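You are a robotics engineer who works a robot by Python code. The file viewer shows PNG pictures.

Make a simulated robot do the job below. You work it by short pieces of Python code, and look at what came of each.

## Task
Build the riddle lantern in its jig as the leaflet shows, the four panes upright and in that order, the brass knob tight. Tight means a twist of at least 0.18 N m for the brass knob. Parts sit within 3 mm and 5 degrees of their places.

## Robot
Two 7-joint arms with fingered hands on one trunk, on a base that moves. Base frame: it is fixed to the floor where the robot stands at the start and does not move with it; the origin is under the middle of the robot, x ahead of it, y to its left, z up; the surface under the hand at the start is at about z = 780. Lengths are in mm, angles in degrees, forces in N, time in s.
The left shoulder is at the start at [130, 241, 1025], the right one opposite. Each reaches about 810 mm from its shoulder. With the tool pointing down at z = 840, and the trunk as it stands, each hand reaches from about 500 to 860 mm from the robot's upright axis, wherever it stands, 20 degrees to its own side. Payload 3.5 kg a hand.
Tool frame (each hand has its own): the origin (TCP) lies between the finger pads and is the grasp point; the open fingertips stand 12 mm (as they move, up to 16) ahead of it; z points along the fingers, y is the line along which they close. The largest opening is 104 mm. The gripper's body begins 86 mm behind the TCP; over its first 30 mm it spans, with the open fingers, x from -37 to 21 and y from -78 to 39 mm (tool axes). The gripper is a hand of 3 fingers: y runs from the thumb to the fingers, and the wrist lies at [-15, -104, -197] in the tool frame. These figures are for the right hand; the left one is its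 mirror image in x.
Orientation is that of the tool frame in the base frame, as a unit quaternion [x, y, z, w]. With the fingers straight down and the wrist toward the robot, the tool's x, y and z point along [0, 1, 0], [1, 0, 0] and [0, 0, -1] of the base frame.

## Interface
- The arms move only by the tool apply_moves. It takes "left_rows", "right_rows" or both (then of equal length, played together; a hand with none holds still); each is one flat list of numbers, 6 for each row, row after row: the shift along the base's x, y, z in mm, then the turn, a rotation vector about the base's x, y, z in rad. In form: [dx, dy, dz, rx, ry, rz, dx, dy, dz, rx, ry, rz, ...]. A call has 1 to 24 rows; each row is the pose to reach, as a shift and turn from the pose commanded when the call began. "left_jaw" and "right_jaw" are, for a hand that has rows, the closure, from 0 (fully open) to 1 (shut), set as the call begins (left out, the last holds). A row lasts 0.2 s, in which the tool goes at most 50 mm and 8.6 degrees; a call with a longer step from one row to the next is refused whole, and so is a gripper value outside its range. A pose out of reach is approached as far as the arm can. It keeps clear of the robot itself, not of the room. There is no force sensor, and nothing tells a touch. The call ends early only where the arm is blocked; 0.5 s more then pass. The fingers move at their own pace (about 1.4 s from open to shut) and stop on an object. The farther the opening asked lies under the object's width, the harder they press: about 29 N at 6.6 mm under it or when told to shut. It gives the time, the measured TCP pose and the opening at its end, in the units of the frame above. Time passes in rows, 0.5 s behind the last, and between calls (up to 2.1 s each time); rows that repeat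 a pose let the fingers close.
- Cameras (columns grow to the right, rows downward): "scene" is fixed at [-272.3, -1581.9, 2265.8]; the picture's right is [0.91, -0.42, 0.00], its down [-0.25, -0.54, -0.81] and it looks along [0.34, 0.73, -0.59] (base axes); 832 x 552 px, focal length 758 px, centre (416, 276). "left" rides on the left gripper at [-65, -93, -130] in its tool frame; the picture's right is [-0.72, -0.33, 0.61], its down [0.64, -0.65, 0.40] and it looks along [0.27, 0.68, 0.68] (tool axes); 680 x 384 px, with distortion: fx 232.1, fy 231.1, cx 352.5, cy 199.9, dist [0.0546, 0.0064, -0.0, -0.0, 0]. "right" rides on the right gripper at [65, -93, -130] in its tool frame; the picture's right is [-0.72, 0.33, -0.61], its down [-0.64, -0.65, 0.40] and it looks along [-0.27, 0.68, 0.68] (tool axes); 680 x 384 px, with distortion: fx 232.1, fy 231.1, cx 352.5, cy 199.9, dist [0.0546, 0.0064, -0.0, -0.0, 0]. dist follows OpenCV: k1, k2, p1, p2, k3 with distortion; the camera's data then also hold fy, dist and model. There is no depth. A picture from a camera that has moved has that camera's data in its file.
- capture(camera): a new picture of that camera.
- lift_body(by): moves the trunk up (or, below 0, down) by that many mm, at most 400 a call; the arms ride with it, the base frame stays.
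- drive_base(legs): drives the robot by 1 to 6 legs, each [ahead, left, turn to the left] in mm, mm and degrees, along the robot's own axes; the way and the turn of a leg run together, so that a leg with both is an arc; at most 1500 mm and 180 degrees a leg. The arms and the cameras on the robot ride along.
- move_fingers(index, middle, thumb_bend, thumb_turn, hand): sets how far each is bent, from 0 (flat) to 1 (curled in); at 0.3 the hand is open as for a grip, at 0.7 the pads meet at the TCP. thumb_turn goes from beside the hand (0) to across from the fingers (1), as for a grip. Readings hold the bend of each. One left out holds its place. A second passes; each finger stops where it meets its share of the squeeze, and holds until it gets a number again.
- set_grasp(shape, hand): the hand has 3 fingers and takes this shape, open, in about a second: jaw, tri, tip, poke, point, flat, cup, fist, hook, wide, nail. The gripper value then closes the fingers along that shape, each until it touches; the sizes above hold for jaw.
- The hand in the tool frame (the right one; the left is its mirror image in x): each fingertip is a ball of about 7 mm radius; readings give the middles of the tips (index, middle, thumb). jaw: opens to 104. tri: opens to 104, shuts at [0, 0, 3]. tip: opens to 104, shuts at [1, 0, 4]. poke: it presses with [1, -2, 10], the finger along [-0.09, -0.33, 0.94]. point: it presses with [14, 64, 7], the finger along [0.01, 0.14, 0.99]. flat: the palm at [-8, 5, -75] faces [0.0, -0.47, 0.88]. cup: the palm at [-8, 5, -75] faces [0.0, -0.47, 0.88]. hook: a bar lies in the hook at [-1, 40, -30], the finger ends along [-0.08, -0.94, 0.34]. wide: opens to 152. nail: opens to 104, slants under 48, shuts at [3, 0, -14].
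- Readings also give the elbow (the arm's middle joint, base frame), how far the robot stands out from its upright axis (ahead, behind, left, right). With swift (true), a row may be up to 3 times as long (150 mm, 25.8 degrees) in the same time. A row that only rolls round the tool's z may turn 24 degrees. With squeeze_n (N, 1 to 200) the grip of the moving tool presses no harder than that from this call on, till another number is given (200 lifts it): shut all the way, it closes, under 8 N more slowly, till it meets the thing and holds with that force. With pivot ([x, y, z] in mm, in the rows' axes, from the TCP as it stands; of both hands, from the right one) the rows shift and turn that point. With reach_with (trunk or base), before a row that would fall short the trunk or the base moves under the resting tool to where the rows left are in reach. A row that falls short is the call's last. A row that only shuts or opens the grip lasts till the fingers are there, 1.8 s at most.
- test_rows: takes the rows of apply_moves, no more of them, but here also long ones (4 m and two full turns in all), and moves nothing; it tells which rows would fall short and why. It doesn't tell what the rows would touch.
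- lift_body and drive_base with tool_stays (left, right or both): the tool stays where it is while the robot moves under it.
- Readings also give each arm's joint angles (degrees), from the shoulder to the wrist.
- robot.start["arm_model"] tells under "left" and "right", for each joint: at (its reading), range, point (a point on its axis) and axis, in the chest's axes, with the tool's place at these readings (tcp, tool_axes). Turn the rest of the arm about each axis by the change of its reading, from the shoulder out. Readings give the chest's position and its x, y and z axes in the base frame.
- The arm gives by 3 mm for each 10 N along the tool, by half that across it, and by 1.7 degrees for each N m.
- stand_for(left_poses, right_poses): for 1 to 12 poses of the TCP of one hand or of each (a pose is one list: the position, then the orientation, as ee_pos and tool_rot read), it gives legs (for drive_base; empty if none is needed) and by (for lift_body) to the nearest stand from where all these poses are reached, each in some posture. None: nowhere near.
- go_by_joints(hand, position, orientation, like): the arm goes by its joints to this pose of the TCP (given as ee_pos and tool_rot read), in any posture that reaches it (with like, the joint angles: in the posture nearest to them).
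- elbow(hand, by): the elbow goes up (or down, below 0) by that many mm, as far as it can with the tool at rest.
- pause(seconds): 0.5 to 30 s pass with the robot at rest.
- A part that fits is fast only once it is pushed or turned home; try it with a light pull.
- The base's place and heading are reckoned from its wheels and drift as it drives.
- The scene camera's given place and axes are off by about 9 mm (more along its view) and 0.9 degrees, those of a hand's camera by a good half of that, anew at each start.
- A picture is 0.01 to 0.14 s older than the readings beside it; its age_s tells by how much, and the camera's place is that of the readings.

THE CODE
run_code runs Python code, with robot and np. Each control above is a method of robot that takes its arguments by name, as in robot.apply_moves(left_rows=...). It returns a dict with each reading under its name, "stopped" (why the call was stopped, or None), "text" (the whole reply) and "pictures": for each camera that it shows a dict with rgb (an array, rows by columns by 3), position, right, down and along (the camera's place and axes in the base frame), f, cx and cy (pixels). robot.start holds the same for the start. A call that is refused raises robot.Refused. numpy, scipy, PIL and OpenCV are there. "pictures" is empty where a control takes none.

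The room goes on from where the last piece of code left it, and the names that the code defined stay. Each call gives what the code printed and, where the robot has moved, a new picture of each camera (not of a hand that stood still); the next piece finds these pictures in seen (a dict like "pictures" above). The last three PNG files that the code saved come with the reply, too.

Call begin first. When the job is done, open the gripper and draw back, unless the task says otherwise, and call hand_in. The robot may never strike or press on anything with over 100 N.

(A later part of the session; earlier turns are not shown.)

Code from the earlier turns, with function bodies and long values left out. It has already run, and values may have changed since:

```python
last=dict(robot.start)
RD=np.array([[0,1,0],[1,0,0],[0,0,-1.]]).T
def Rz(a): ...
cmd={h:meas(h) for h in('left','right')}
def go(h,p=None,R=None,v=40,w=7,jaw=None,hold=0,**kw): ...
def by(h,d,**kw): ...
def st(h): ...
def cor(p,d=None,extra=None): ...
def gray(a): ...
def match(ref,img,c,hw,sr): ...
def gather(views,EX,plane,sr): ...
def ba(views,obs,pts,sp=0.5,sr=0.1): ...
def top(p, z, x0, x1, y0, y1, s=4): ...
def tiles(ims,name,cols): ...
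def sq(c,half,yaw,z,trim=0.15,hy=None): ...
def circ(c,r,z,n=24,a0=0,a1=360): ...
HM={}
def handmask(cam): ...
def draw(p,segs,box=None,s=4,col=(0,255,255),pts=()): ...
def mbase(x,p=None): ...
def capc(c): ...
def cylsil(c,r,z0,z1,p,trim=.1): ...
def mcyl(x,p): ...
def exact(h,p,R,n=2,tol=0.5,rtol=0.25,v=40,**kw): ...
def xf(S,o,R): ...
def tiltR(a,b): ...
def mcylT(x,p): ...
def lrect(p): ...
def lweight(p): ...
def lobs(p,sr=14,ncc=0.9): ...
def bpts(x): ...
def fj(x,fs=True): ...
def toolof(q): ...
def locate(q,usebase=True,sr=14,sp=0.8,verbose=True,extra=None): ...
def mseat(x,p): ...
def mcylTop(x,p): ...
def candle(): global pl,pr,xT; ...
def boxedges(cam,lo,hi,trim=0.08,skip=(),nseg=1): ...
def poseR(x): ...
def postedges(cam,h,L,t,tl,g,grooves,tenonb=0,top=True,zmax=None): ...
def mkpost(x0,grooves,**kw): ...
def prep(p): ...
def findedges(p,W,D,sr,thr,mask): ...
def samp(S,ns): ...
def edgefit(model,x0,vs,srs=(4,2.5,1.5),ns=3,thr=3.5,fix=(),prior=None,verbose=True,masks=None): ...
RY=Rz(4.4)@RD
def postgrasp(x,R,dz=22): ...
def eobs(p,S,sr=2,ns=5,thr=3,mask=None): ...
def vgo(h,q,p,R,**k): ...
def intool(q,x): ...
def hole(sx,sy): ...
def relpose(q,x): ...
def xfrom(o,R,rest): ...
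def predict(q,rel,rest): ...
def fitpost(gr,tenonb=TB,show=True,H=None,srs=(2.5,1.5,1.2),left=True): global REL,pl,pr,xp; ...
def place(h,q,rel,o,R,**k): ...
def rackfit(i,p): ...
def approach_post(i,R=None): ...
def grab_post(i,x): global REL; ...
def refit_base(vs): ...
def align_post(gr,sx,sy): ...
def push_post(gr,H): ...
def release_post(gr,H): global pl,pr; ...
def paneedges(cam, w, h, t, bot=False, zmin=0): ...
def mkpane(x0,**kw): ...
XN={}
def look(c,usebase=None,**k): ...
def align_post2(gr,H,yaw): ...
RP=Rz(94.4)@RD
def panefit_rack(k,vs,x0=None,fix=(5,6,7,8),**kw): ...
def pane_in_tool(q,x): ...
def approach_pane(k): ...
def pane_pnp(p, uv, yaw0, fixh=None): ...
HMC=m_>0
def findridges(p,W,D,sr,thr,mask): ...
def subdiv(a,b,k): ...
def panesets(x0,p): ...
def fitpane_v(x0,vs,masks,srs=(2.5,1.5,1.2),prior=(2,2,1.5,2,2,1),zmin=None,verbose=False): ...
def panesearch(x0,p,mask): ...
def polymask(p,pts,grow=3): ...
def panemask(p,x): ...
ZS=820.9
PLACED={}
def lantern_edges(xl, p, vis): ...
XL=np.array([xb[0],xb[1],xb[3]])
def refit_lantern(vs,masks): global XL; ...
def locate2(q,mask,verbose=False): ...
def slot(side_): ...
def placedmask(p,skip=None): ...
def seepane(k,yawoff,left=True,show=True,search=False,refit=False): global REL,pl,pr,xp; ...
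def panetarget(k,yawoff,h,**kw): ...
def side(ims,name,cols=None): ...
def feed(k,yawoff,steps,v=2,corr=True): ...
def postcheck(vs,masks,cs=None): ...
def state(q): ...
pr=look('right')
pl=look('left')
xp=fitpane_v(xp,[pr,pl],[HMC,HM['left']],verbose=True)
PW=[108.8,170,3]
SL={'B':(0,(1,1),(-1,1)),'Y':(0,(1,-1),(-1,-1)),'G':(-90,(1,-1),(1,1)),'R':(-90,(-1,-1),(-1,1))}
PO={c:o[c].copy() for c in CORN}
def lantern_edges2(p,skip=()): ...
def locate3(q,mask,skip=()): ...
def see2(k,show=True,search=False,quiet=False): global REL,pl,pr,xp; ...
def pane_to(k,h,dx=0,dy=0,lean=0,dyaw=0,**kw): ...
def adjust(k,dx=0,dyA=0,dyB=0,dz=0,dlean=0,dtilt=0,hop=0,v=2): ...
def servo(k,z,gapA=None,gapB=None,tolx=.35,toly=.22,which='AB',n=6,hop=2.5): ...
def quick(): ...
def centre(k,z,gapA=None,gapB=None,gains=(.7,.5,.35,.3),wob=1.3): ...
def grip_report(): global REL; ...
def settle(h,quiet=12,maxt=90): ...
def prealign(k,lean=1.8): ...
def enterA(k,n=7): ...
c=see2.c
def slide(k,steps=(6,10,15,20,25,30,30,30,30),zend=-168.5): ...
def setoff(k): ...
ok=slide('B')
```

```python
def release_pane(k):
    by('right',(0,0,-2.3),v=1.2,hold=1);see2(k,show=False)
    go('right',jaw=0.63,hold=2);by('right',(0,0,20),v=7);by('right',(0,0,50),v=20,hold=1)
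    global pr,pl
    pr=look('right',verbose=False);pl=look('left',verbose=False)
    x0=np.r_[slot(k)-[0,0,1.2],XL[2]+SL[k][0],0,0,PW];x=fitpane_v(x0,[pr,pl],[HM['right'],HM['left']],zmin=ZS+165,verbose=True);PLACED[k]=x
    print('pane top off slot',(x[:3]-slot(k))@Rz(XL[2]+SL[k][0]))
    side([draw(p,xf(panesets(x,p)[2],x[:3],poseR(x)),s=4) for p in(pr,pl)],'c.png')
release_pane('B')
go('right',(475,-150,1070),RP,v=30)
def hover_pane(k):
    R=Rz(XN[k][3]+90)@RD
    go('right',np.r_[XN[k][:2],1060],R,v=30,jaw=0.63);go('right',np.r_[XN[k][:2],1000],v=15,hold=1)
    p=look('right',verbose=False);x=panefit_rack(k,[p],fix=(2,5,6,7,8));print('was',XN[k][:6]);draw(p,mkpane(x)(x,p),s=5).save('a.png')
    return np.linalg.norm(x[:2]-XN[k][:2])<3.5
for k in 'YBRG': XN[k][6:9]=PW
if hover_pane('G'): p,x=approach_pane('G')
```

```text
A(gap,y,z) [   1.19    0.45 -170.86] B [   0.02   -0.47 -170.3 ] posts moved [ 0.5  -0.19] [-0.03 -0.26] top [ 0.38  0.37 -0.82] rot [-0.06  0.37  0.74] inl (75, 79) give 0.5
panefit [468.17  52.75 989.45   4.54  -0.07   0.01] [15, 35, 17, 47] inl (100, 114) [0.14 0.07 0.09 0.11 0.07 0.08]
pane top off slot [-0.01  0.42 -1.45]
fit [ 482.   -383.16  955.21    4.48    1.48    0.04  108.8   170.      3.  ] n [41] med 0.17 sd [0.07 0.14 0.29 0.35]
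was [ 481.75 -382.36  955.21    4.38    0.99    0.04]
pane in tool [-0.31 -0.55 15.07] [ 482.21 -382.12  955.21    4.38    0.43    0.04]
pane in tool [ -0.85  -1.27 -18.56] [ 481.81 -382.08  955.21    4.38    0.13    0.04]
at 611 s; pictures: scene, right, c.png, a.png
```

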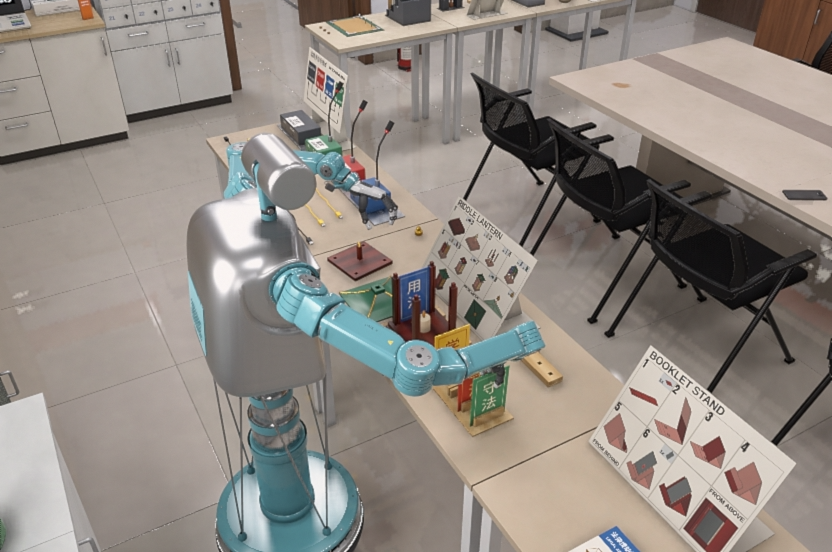

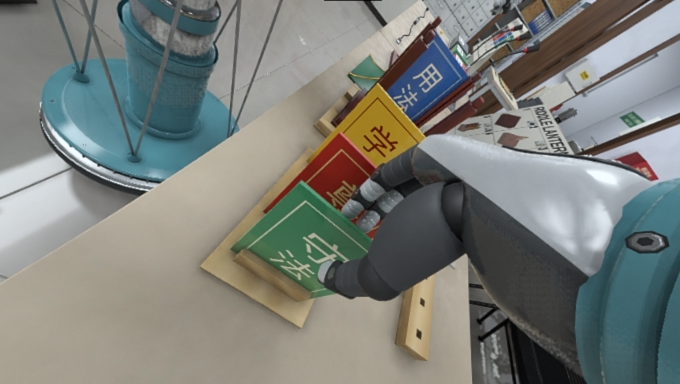

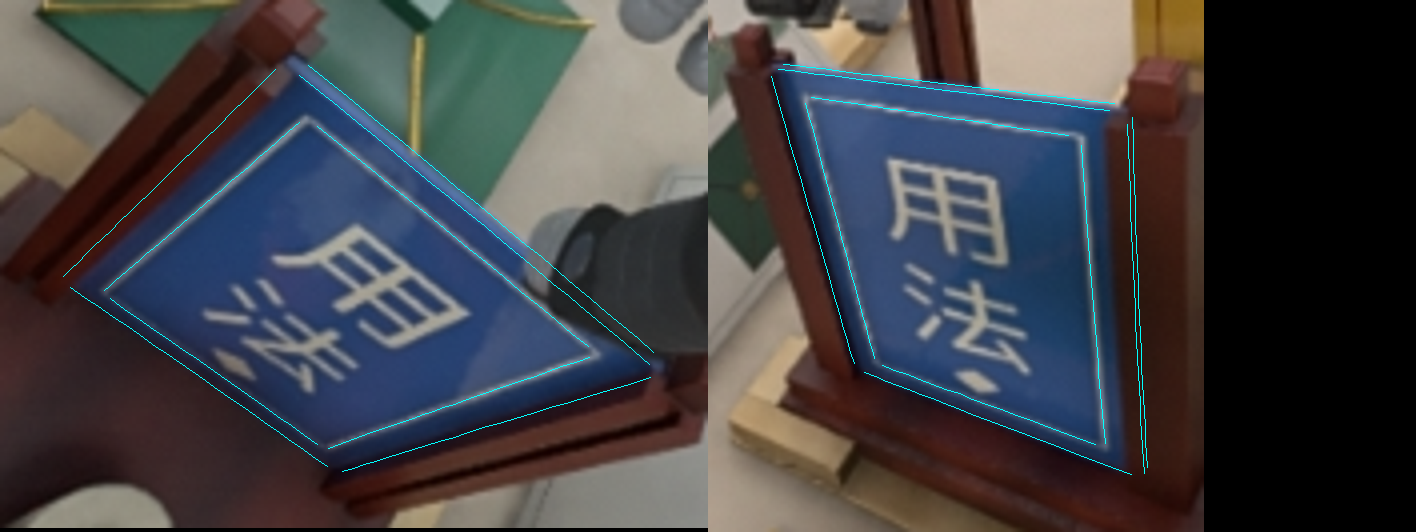

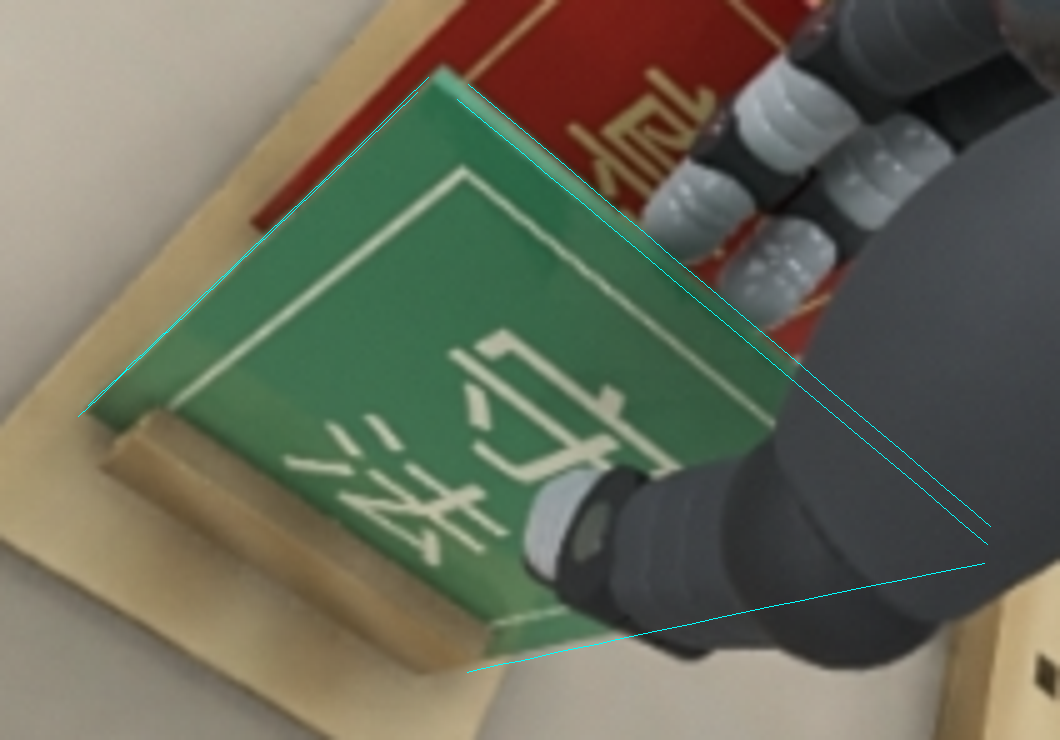

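```python
import inspect
go('right',jaw=1.0,squeeze_n=10,hold=3);st('right');print(last['right_fingertips'])
by('right',(0,0,10),v=4);by('right',(0,0,40),v=8,hold=1);st('right')
q=look('right',verbose=False);x0=np.r_[q['T'][0]+[0,0,18],4.4,0,0,PW]
x0[:2]=q['T'][0][:2]+(q['T'][1]@np.array([-.85,-1.3,0]))[:2]
xx=panesearch(x0,q,HMC);REL=relpose(q,xx);print(REL)
draw(q,xf(panesets(xx,q)[2],xx[:3],poseR(xx)),s=4).save('a.png')
```

```text
right pos [ 481.5 -378.6  937. ] err [0.74 0.26 0.04] roterr [ 0.07 -0.24  0.28] gap 0.0 j [69.8, 58.5, -64.4, 67.5, 113.6, -86.5, -90.4] t 613.8
[[7.0, 1.8, 4.4], [-11.8, 3.3, 3.5], [-0.1, -10.6, 3.6]]
right pos [ 482.1 -378.3  985.8] err [ 1.34  0.56 -1.16] roterr [ 0.07 -0.24  0.28] gap 0.0 j [74.9, 59.7, -63.9, 69.6, 114.4, -90.9, -86.1] t 616.4
search [73, 73, 73, 73, 73, 73] [ 483.22 -383.43 1004.64    6.64   -0.62   -0.06]
(array([ -1.08,  -4.22, -18.72]), array([[-1.  ,  0.04, -0.  ],
       [ 0.04,  1.  ,  0.01],
       [ 0.  ,  0.01, -1.  ]]))
at 616 s; pictures: scene, right, a.png
```

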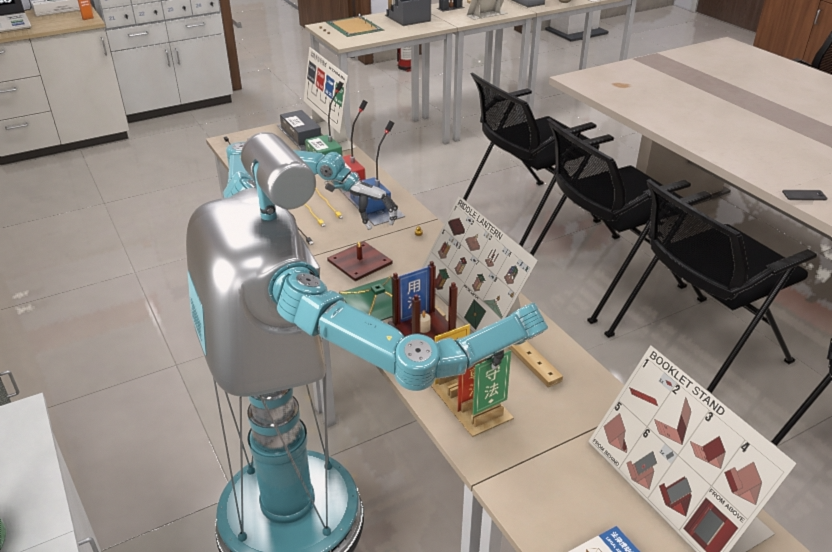

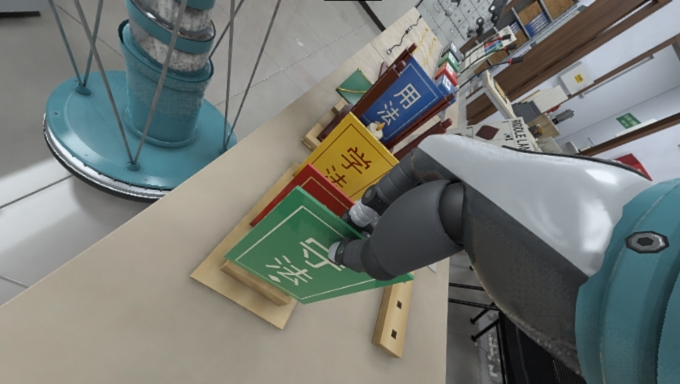

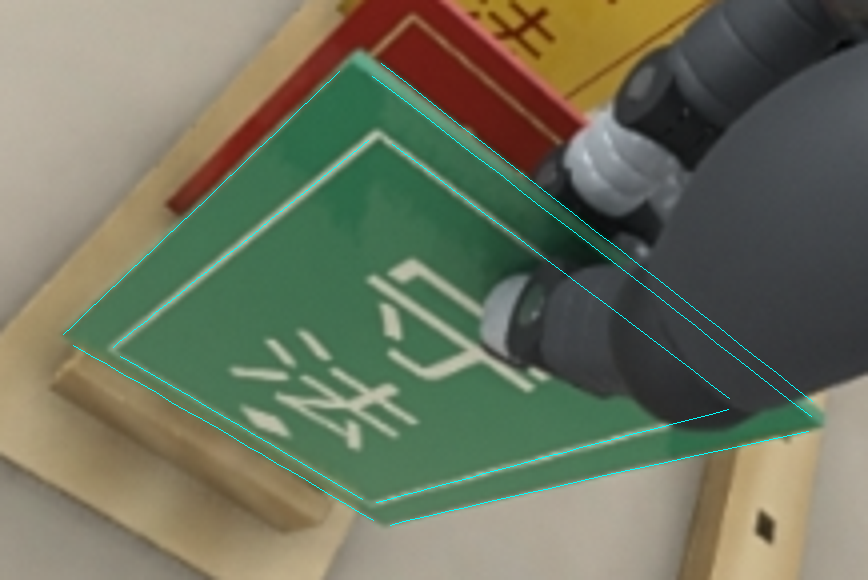

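```python
go('right',np.r_[cmd['right'][0][:2],1195],v=20);
go('right',[500,-250,1195],RY,v=15,w=5,hold=1);st('right')
settle('right',quiet=10,maxt=40)
q=look('right');xx=panesearch(predict(q,REL,PW),q,HMC);REL=relpose(q,xx);print(REL)
draw(q,xf(panesets(xx,q)[2],xx[:3],poseR(xx)),s=4).save('a.png')
```

```text
right pos [ 499.3 -250.5 1195.2] err [-0.7 -0.5  0.2] roterr [ 0.1  -0.4   0.22] gap 0.0 j [103.5, 55.8, -67.6, 111.3, 75.4, -90.9, 48.2] t 623.2
settle 10 changes at [] [[7.0, 1.8, 4.4], [-10.5, 1.9, 3.8], [-0.1, -10.6, 3.6]] [0.7, 0.71, 0.68, 1.0]
right loc n 63 E [-2.39 -1.09  1.02] [ 0.08 -0.   -0.02] tool [ 499.49 -251.85 1195.37] cmd [ 500. -250. 1195.]
search [75, 75, 74, 74, 73, 73] [ 495.24 -252.99 1213.85  -83.37    0.65    0.66]
(array([ -0.78,  -4.16, -18.51]), array([[-1.  ,  0.04, -0.01],
       [ 0.03,  1.  ,  0.02],
       [ 0.01,  0.02, -1.  ]]))
at 633 s; pictures: scene, right, a.png
```

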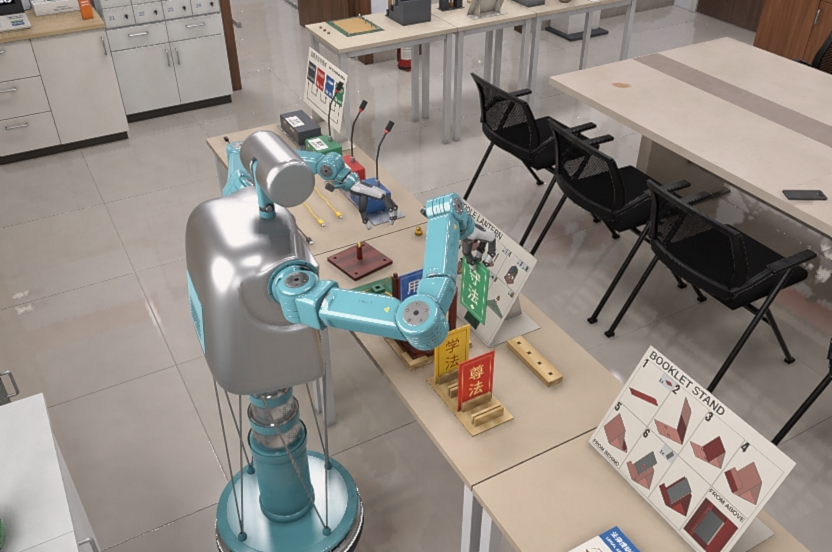

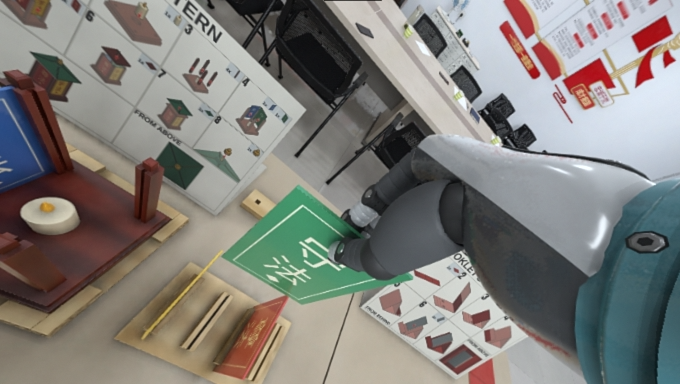

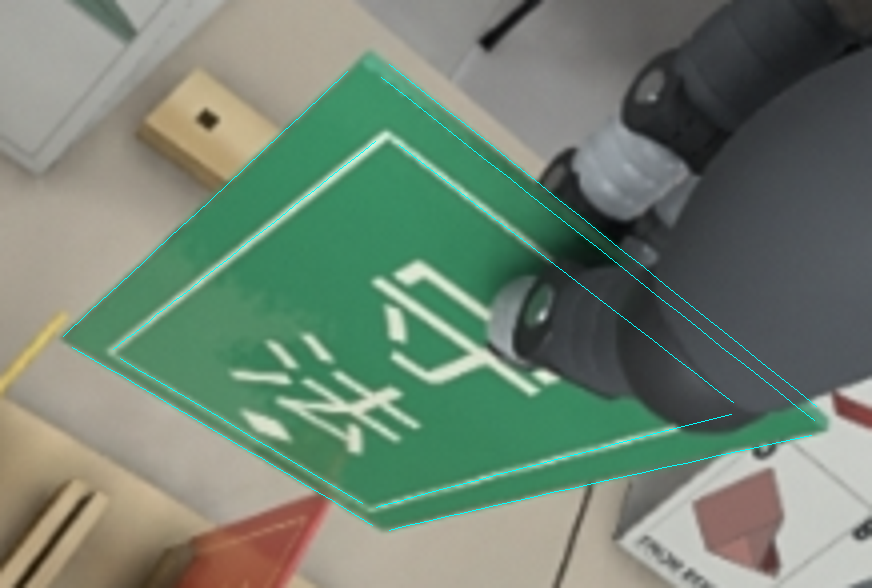

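```python
pr=q;k='G';see2.last={}
pane_to(k,50,v=15,w=1,hold=2);st('right')
pr=look('right');pl=look('left')
xq=predict(pr,REL,PW)
vs=[pr,pl];masks=[HMC|panemask(pr,xq)|placedmask(pr),HM['left']|panemask(pl,xq)|placedmask(pl)]
print(XL);PO2=postcheck(vs,masks)
see2(k,search=True)
```

```text
right pos [ 539.5   -0.5 1191.8] err [ 1.77 -0.14 -0.29] roterr [ 0.12 -0.1   0.43] gap 0.0 j [107.8, 11.1, -76.3, 85.8, 64.5, -94.8, 68.0] t 637.2
right loc n 69 E [-0.96 -0.76  0.1 ] [-0.02 -0.04 -0.06] tool [ 539.32   -1.01 1192.59] cmd [ 537.73   -0.36 1192.09]
left loc n 48 E [ 0.19  0.02 -0.01] [-0.04 -0.02 -0.06] tool [ 439.13  229.22 1060.92] cmd [ 440.  230. 1060.]
[472.82  -7.57   4.4 ]
(1, -1) foot [-0.22  0.25  0.04] yaw -0.75 tilt [0.15 0.04]
(1, 1) foot [0.19 0.29 0.27] yaw 0.48 tilt [ 0.03 -0.15]
(-1, 1) foot [-0.42 -0.26 -0.36] yaw 0.37 tilt [0.13 0.04]
(-1, -1) foot [-0.33  0.32  0.16] yaw -0.07 tilt [-0.5  -0.09]
search [80, 80, 77, 61, 59, 58] [ 535.42   -1.42 1211.09  -89.6    -2.6     0.7 ]
A(gap,y,z) [-4.98 -3.99 53.37] B [ 7.15  4.49 48.69] posts moved [ 0.04 -0.  ] [0.24 0.23] top [ -1.09   3.7  220.56] rot [-1.07 -2.46 -4.44] inl (118, 135) give 0.5
at 637 s; pictures: scene, right, b.png
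```

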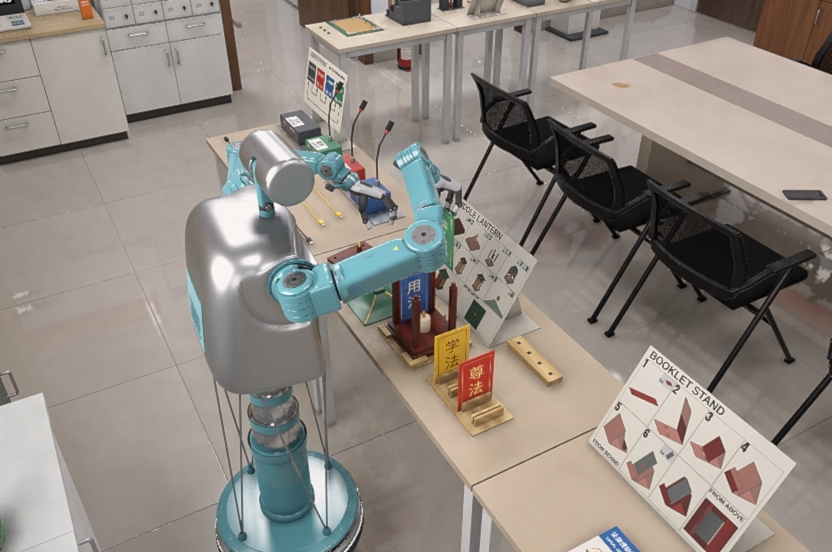

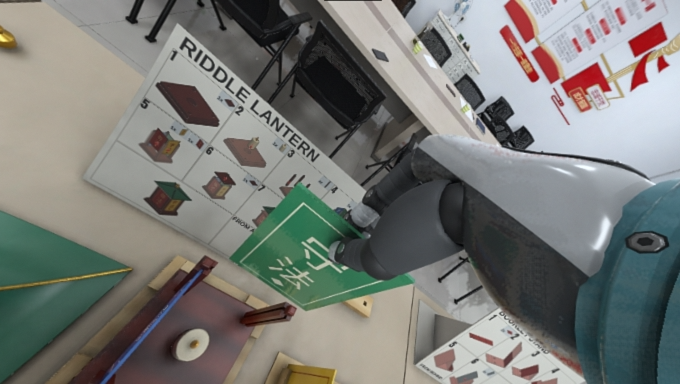

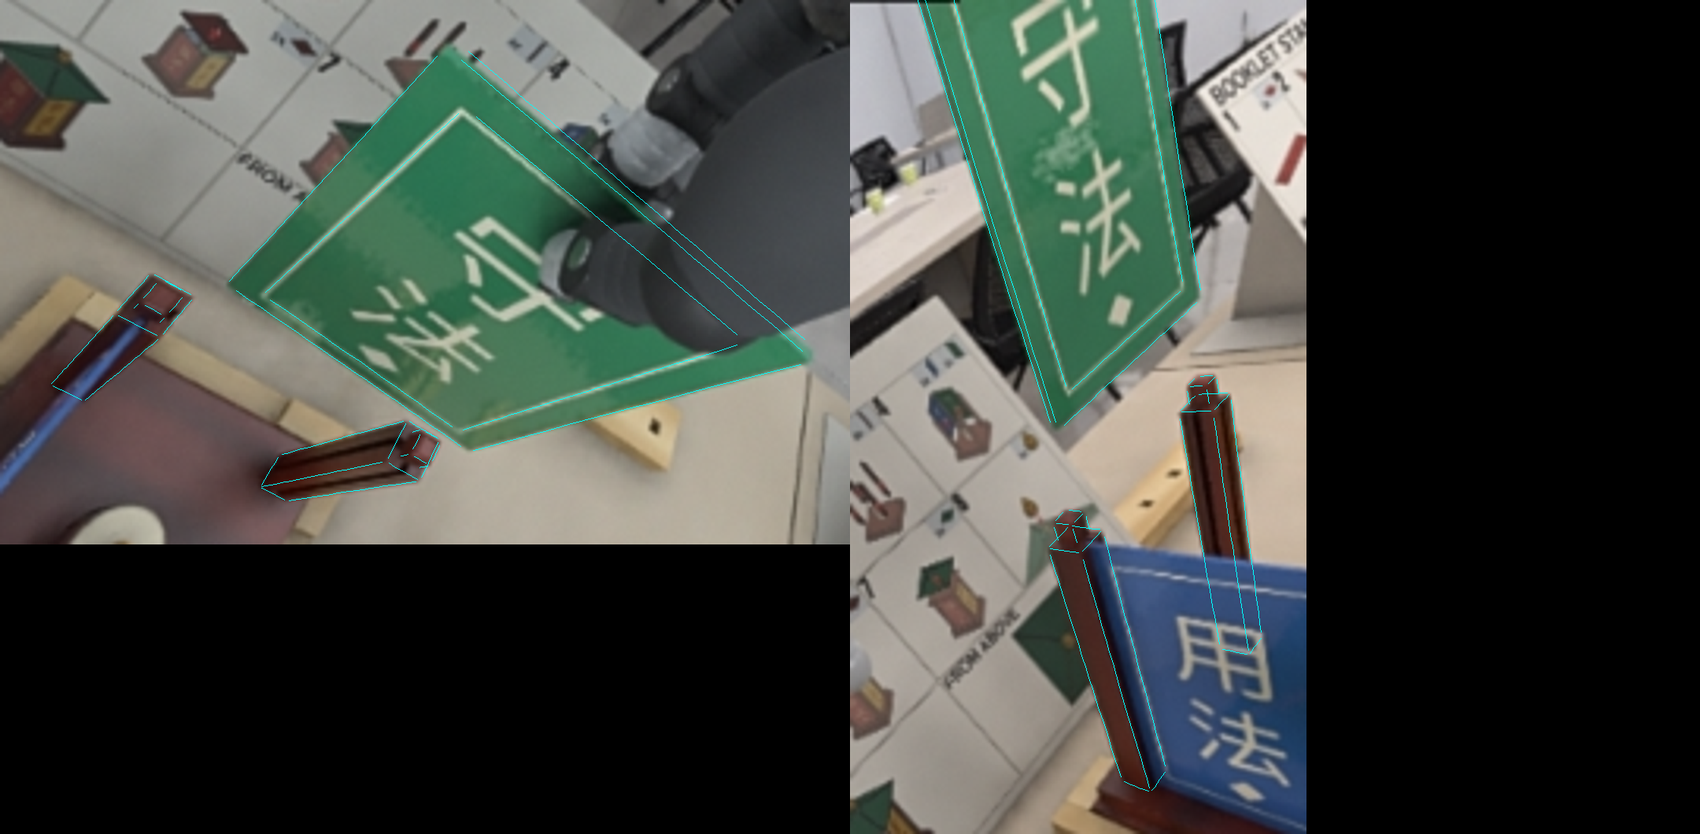

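```python
grip_report();settle('right',quiet=14,maxt=60);grip_report()
```

```text
t 637.2 bottom in tool [ -6.36  -8.   151.32] top [ -0.49  -3.67 -18.53] yaw -1.99 (80, 80) [[5.3, 2.1, 3.4], [-11.4, 1.5, 3.3], [-0.1, -10.6, 3.6]]
settle 60 changes at [2, 8, 12, 14, 16, 18, 26, 28, 36, 40, 44, 46, 48, 56, 60] [[5.8, 1.9, 4.5], [-12.2, 3.2, 3.9], [-1.1, -9.9, 3.2]] [0.7, 0.71, 0.68, 1.0]
t 697.2 bottom in tool [ -2.15 -11.18 151.5 ] top [ -1.54  -3.54 -18.33] yaw 0.91 (74, 79) [[5.8, 1.9, 4.5], [-12.2, 3.2, 3.9], [-1.1, -9.9, 3.2]]
at 697 s; pictures: scene
```

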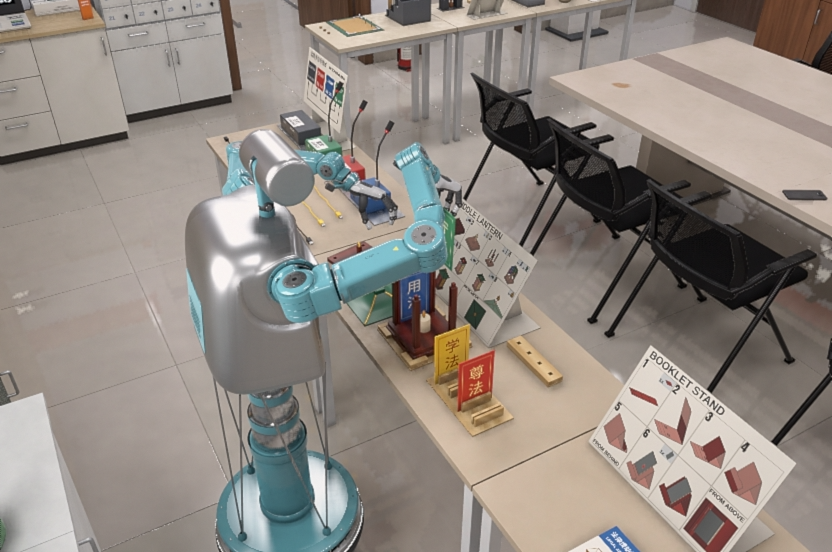

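```python
go('right',hold=1,squeeze_n=8.5);grip_report();settle('right',quiet=16,maxt=50);grip_report()
```

```text
t 698.0 bottom in tool [ -1.72  -7.56 149.38] top [ -2.27  -4.42 -20.59] yaw 5.27 (65, 76) [[5.3, -0.9, 3.2], [-12.2, 3.2, 3.9], [-2.4, -11.2, 3.3]]
settle 36 changes at [2, 6, 8, 10, 12, 14, 16, 20] [[6.1, 1.5, 3.7], [-10.8, 2.5, 3.9], [-0.2, -11.5, 2.9]] [0.7, 0.71, 0.68, 1.0]
t 734.0 bottom in tool [ -0.52  -7.88 151.4 ] top [ -1.24  -4.55 -18.56] yaw 3.96 (80, 89) [[6.1, 1.5, 3.7], [-10.8, 2.5, 3.9], [-0.2, -11.5, 2.9]]
at 734 s; pictures: scene
```

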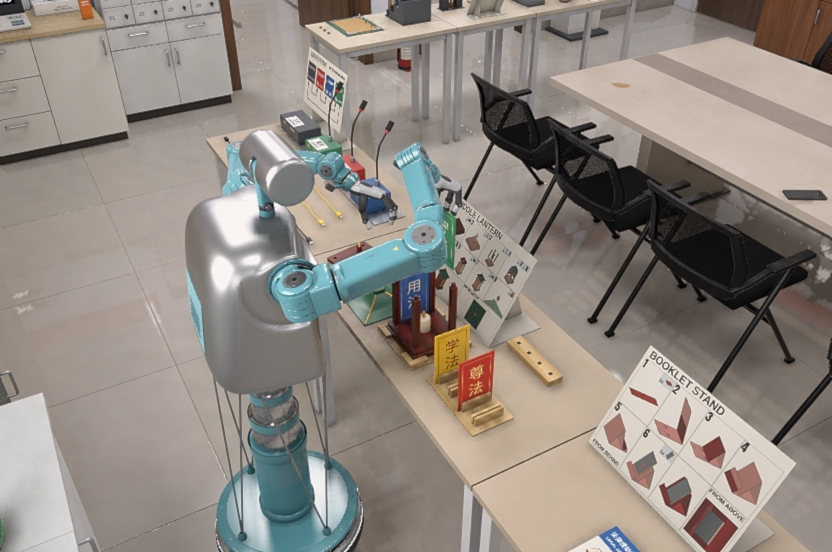

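```python
PO=PO2
see2(k,search=True,show=False);pane_to(k,40,v=5,w=1,hold=1);see2(k,show=False)
print(prealign(k));see2(k);print(last['right_fingertips'],last['clock'])
```

```text
search [80, 80, 80, 79, 72, 72] [ 534.57   -2.05 1210.97  -83.67   -0.36    0.48]
A(gap,y,z) [ 0.76  2.36 50.75] B [ 1.12 -1.18 50.22] posts moved [0.07 0.04] [-0.05  0.12] top [ -0.8   2.  220.2] rot [-0.52 -0.32  1.9 ] inl (137, 154) give 0.6
A(gap,y,z) [ 0.04 -0.23 40.49] B [ 1.78  0.15 40.4 ] posts moved [-0.02 -0.11] [-0.12  0.01] top [  0.54   0.   210.17] rot [-0.09 -0.08 -0.16] inl (148, 157) give 1.1
A(gap,y,z) [ 0.08 -0.28 40.55] B [ 1.75  0.09 40.44] posts moved [-0.03 -0.12] [-0.14 -0.01] top [  0.45  -0.08 210.21] rot [-0.08 -0.1  -0.15] inl (147, 157) give 1.1
A(gap,y,z) [-0.79  0.07 23.97] B [ 2.72  0.67 26.56] posts moved [0.12 0.06] [-0.07 -0.01] top [  5.7   -0.25 194.94] rot [ 0.16  1.33 -0.17] inl (150, 163) give -0.0
A(gap,y,z) [ 0.94 -1.23 15.72] B [ 0.93  1.66 18.18] posts moved [-0.05 -0.09] [-0.15  0.08] top [  3.6   -0.89 186.63] rot [ 0.3   1.26 -1.51] inl (158, 172) give 0.2
A(gap,y,z) [ 0.91 -0.55 15.56] B [ 1.07  0.98 17.93] posts moved [0.12 0.06] [-0.12  0.17] top [  3.64  -0.48 186.43] rot [ 0.22  1.21 -0.76] inl (143, 160) give 0.3
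True
A(gap,y,z) [ 0.88 -0.51 15.55] B [ 1.09  1.01 17.92] posts moved [0.1  0.03] [-0.12  0.17] top [  3.66  -0.46 186.42] rot [ 0.22  1.21 -0.77] inl (143, 160) give 0.3
[[6.1, 1.5, 3.7], [-10.8, 2.5, 3.9], [-0.2, -11.5, 2.9]] 738.8
at 739 s; pictures: scene, right, b.png
```

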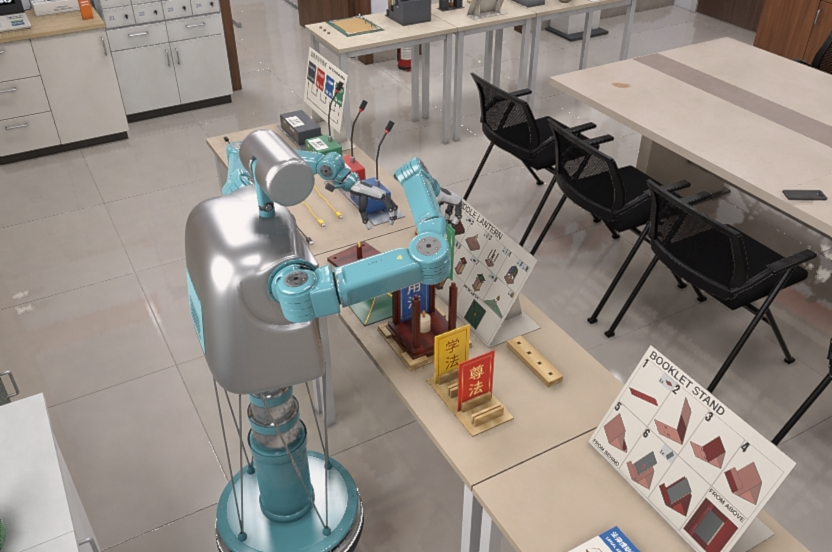

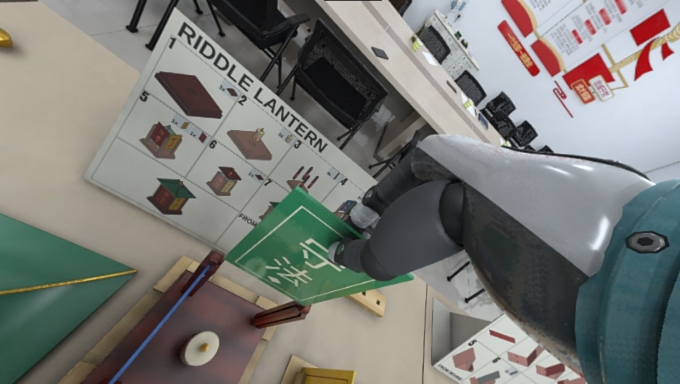

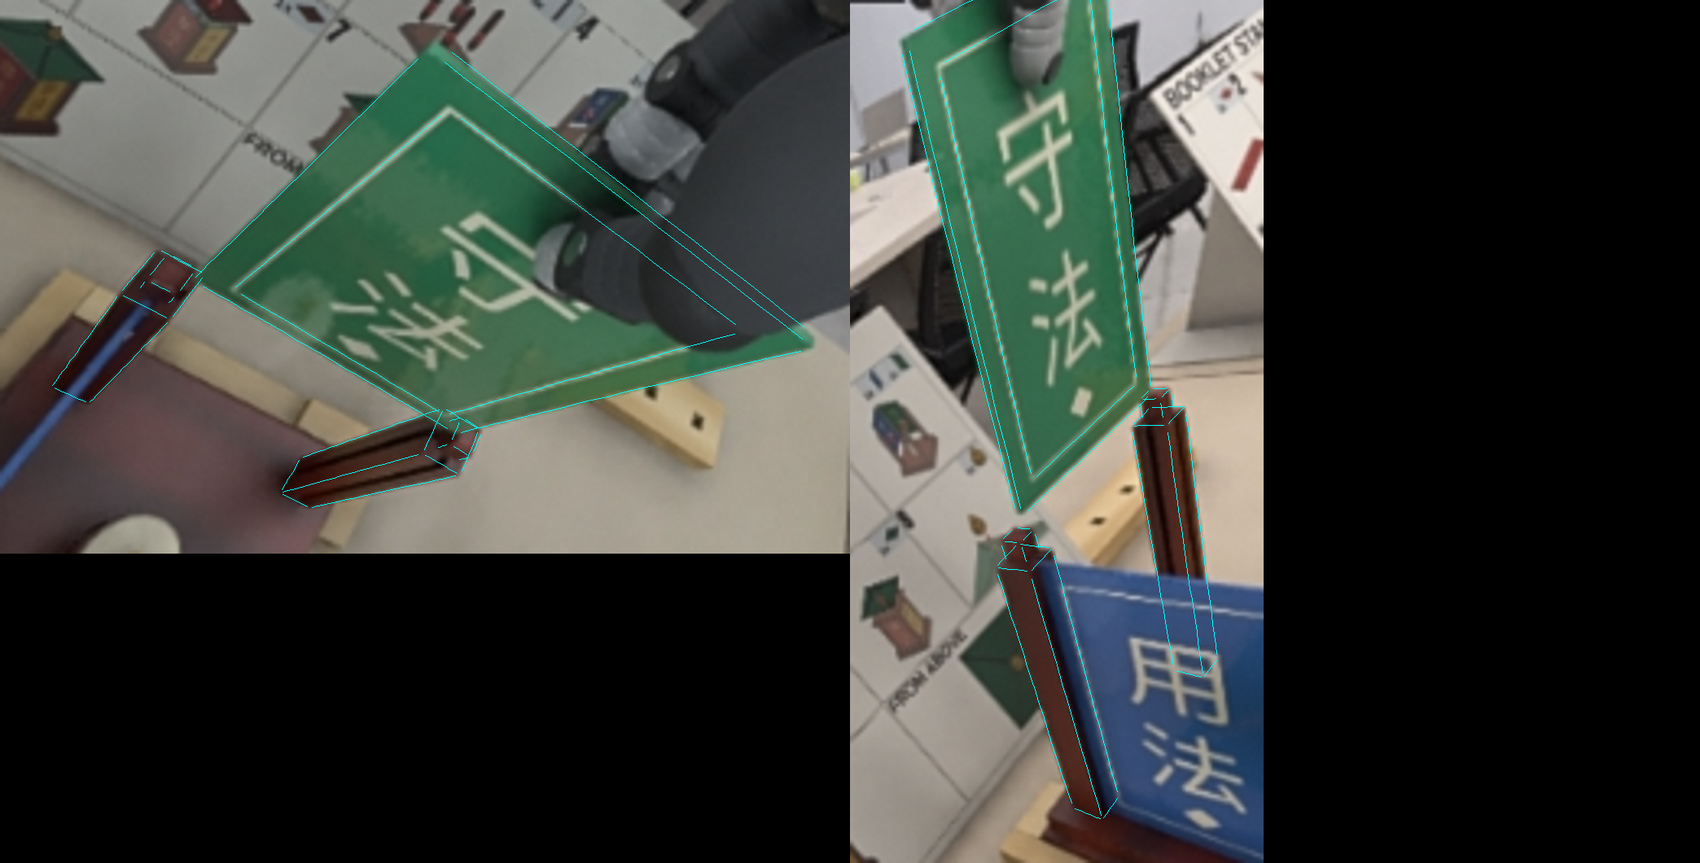

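```python
adjust(k,dyA=0.4,dyB=-0.8,dlean=0.7,dz=0.6,hop=1);see2(k,show=False)
c=see2.c
if abs(c[0,0]-c[1,0])>1.5: centre(k,15.0,gains=(.6,))
print(enterA(k));print(last['right_fingertips'],last['clock'])
```

```text
A(gap,y,z) [ 0.75 -1.09 16.79] B [ 1.28 -1.05 20.52] posts moved [0.22 0.16] [-0.04  0.11] top [  6.07  -0.52 188.28] rot [-0.18  1.93  0.11] inl (141, 154) give 1.4
A(gap,y,z) [ 0.86 -1.    1.8 ] B [ 1.12 -1.27  5.56] posts moved [0.23 0.16] [0.03 0.58] top [  6.01   0.45 173.3 ] rot [-0.45  1.94  0.03] inl (150, 163) give 1.0
A(gap,y,z) [ 0.76 -1.14  1.64] B [ 1.3  -1.3   5.43] posts moved [0.28 0.2 ] [-0.02  0.63] top [  6.21   0.67 173.15] rot [-0.54  1.96 -0.04] inl (153, 164) give 0.8
A(gap,y,z) [ 2.42 -1.15  2.3 ] B [ 0.32 -1.18  6.08] posts moved [0.77 0.33] [-0.19  0.86] top [  5.03   1.01 173.8 ] rot [-0.58  1.96 -0.16] inl (146, 164) give 1.4
A(gap,y,z) [ 0.3  -0.24  1.55] B [ 1.58 -0.27  5.46] posts moved [0.17 0.15] [0.07 0.56] top [  6.75   1.85 173.11] rot [-0.64  2.02 -0.1 ] inl (152, 163) give 0.6
A(gap,y,z) [ 0.93 -0.52  1.68] B [ 1.06 -1.08  5.35] posts moved [0.14 0.03] [-0.09  1.05] top [  5.7    1.76 173.13] rot [-0.72  1.9  -0.14] inl (151, 165) give 0.5
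A(gap,y,z) [ 0.83 -0.15  2.13] B [ 1.17 -0.2   5.83] posts moved [0.13 0.05] [-0.1   0.47] top [  5.86   1.75 173.6 ] rot [-0.6   1.92 -0.1 ] inl (150, 164) give 0.8
A(gap,y,z) [ 0.96  0.14 -1.29] B [ 1.07 -0.2   2.45] posts moved [0.15 0.04] [-0.11  0.75] top [  5.8    1.92 170.19] rot [-0.57  1.93 -0.1 ] inl (155, 167) give 0.9
True
[[5.5, 2.4, 4.1], [-10.8, 2.5, 3.9], [-0.2, -11.5, 2.9]] 745.3
at 745 s; pictures: scene, right, b.png
```

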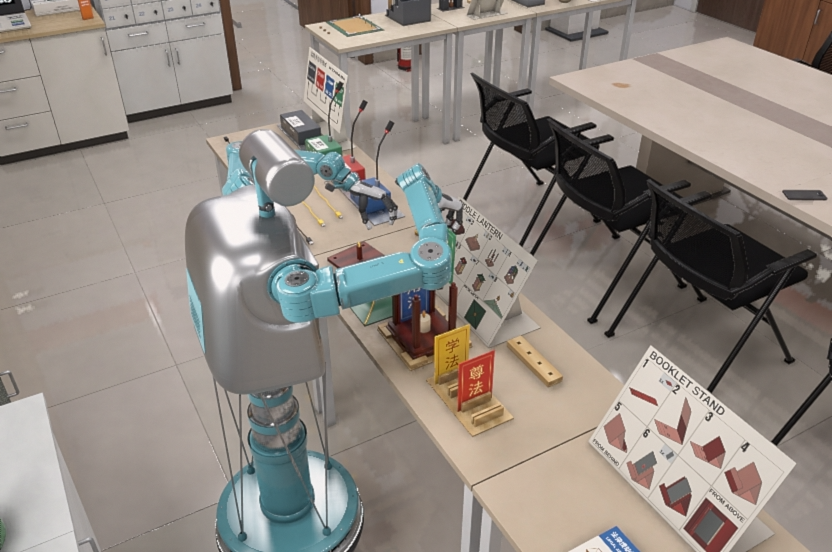

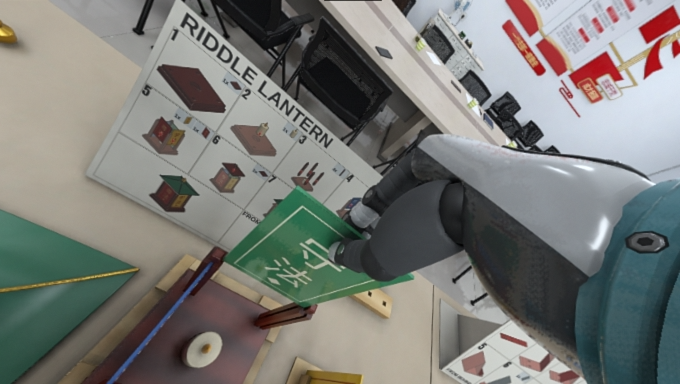

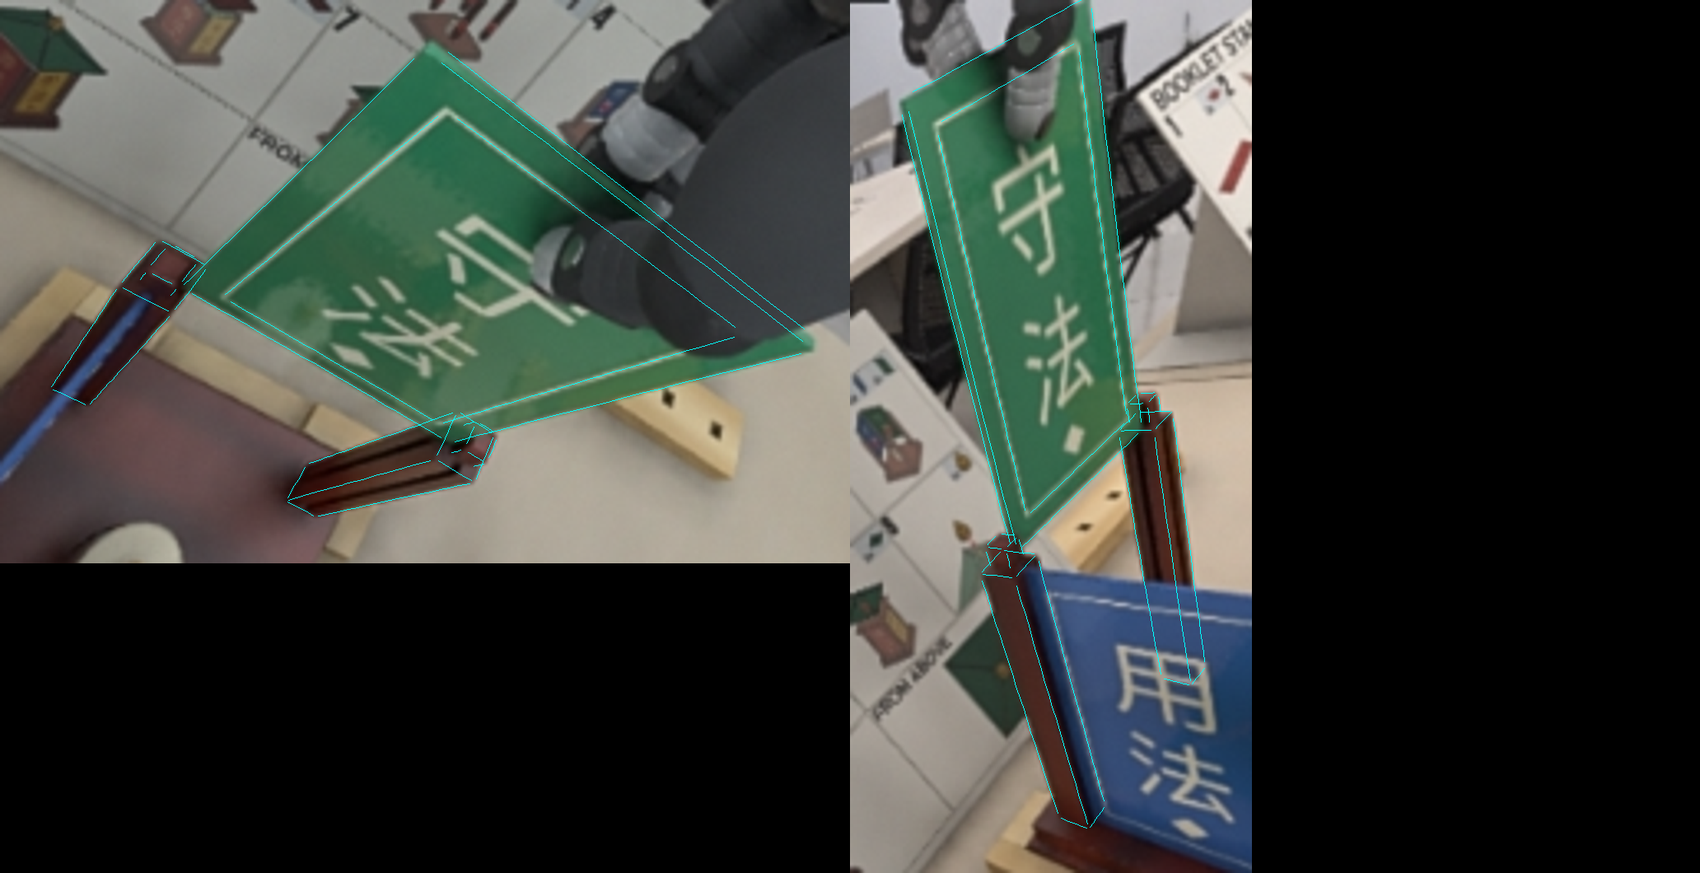

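```python
adjust(k,dz=-1.6,dyB=-0.1,v=1.8);see2(k,show=False)
c=see2.c
if abs(c[1,1])<.6 and c[1,0]<1.8:
    adjust(k,dz=-2.2,v=1.5);see2(k)
print(last['right_fingertips'])
```

```text
A(gap,y,z) [ 0.84 -0.11 -3.87] B [ 1.18 -0.11 -0.14] posts moved [0.17 0.13] [-0.08  0.59] top [  5.92   2.16 167.61] rot [-0.68  1.93 -0.15] inl (131, 143) give 0.1
A(gap,y,z) [ 0.95 -0.18 -5.35] B [ 1.04 -0.05 -1.49] posts moved [0.25 0.16] [0.03 0.41] top [  6.09   2.3  166.18] rot [-0.76  2.   -0.1 ] inl (138, 146) give 1.0
[[5.5, 2.4, 4.1], [-10.8, 2.5, 3.9], [-0.2, -11.5, 2.9]]
at 747 s; pictures: scene, right, b.png
```

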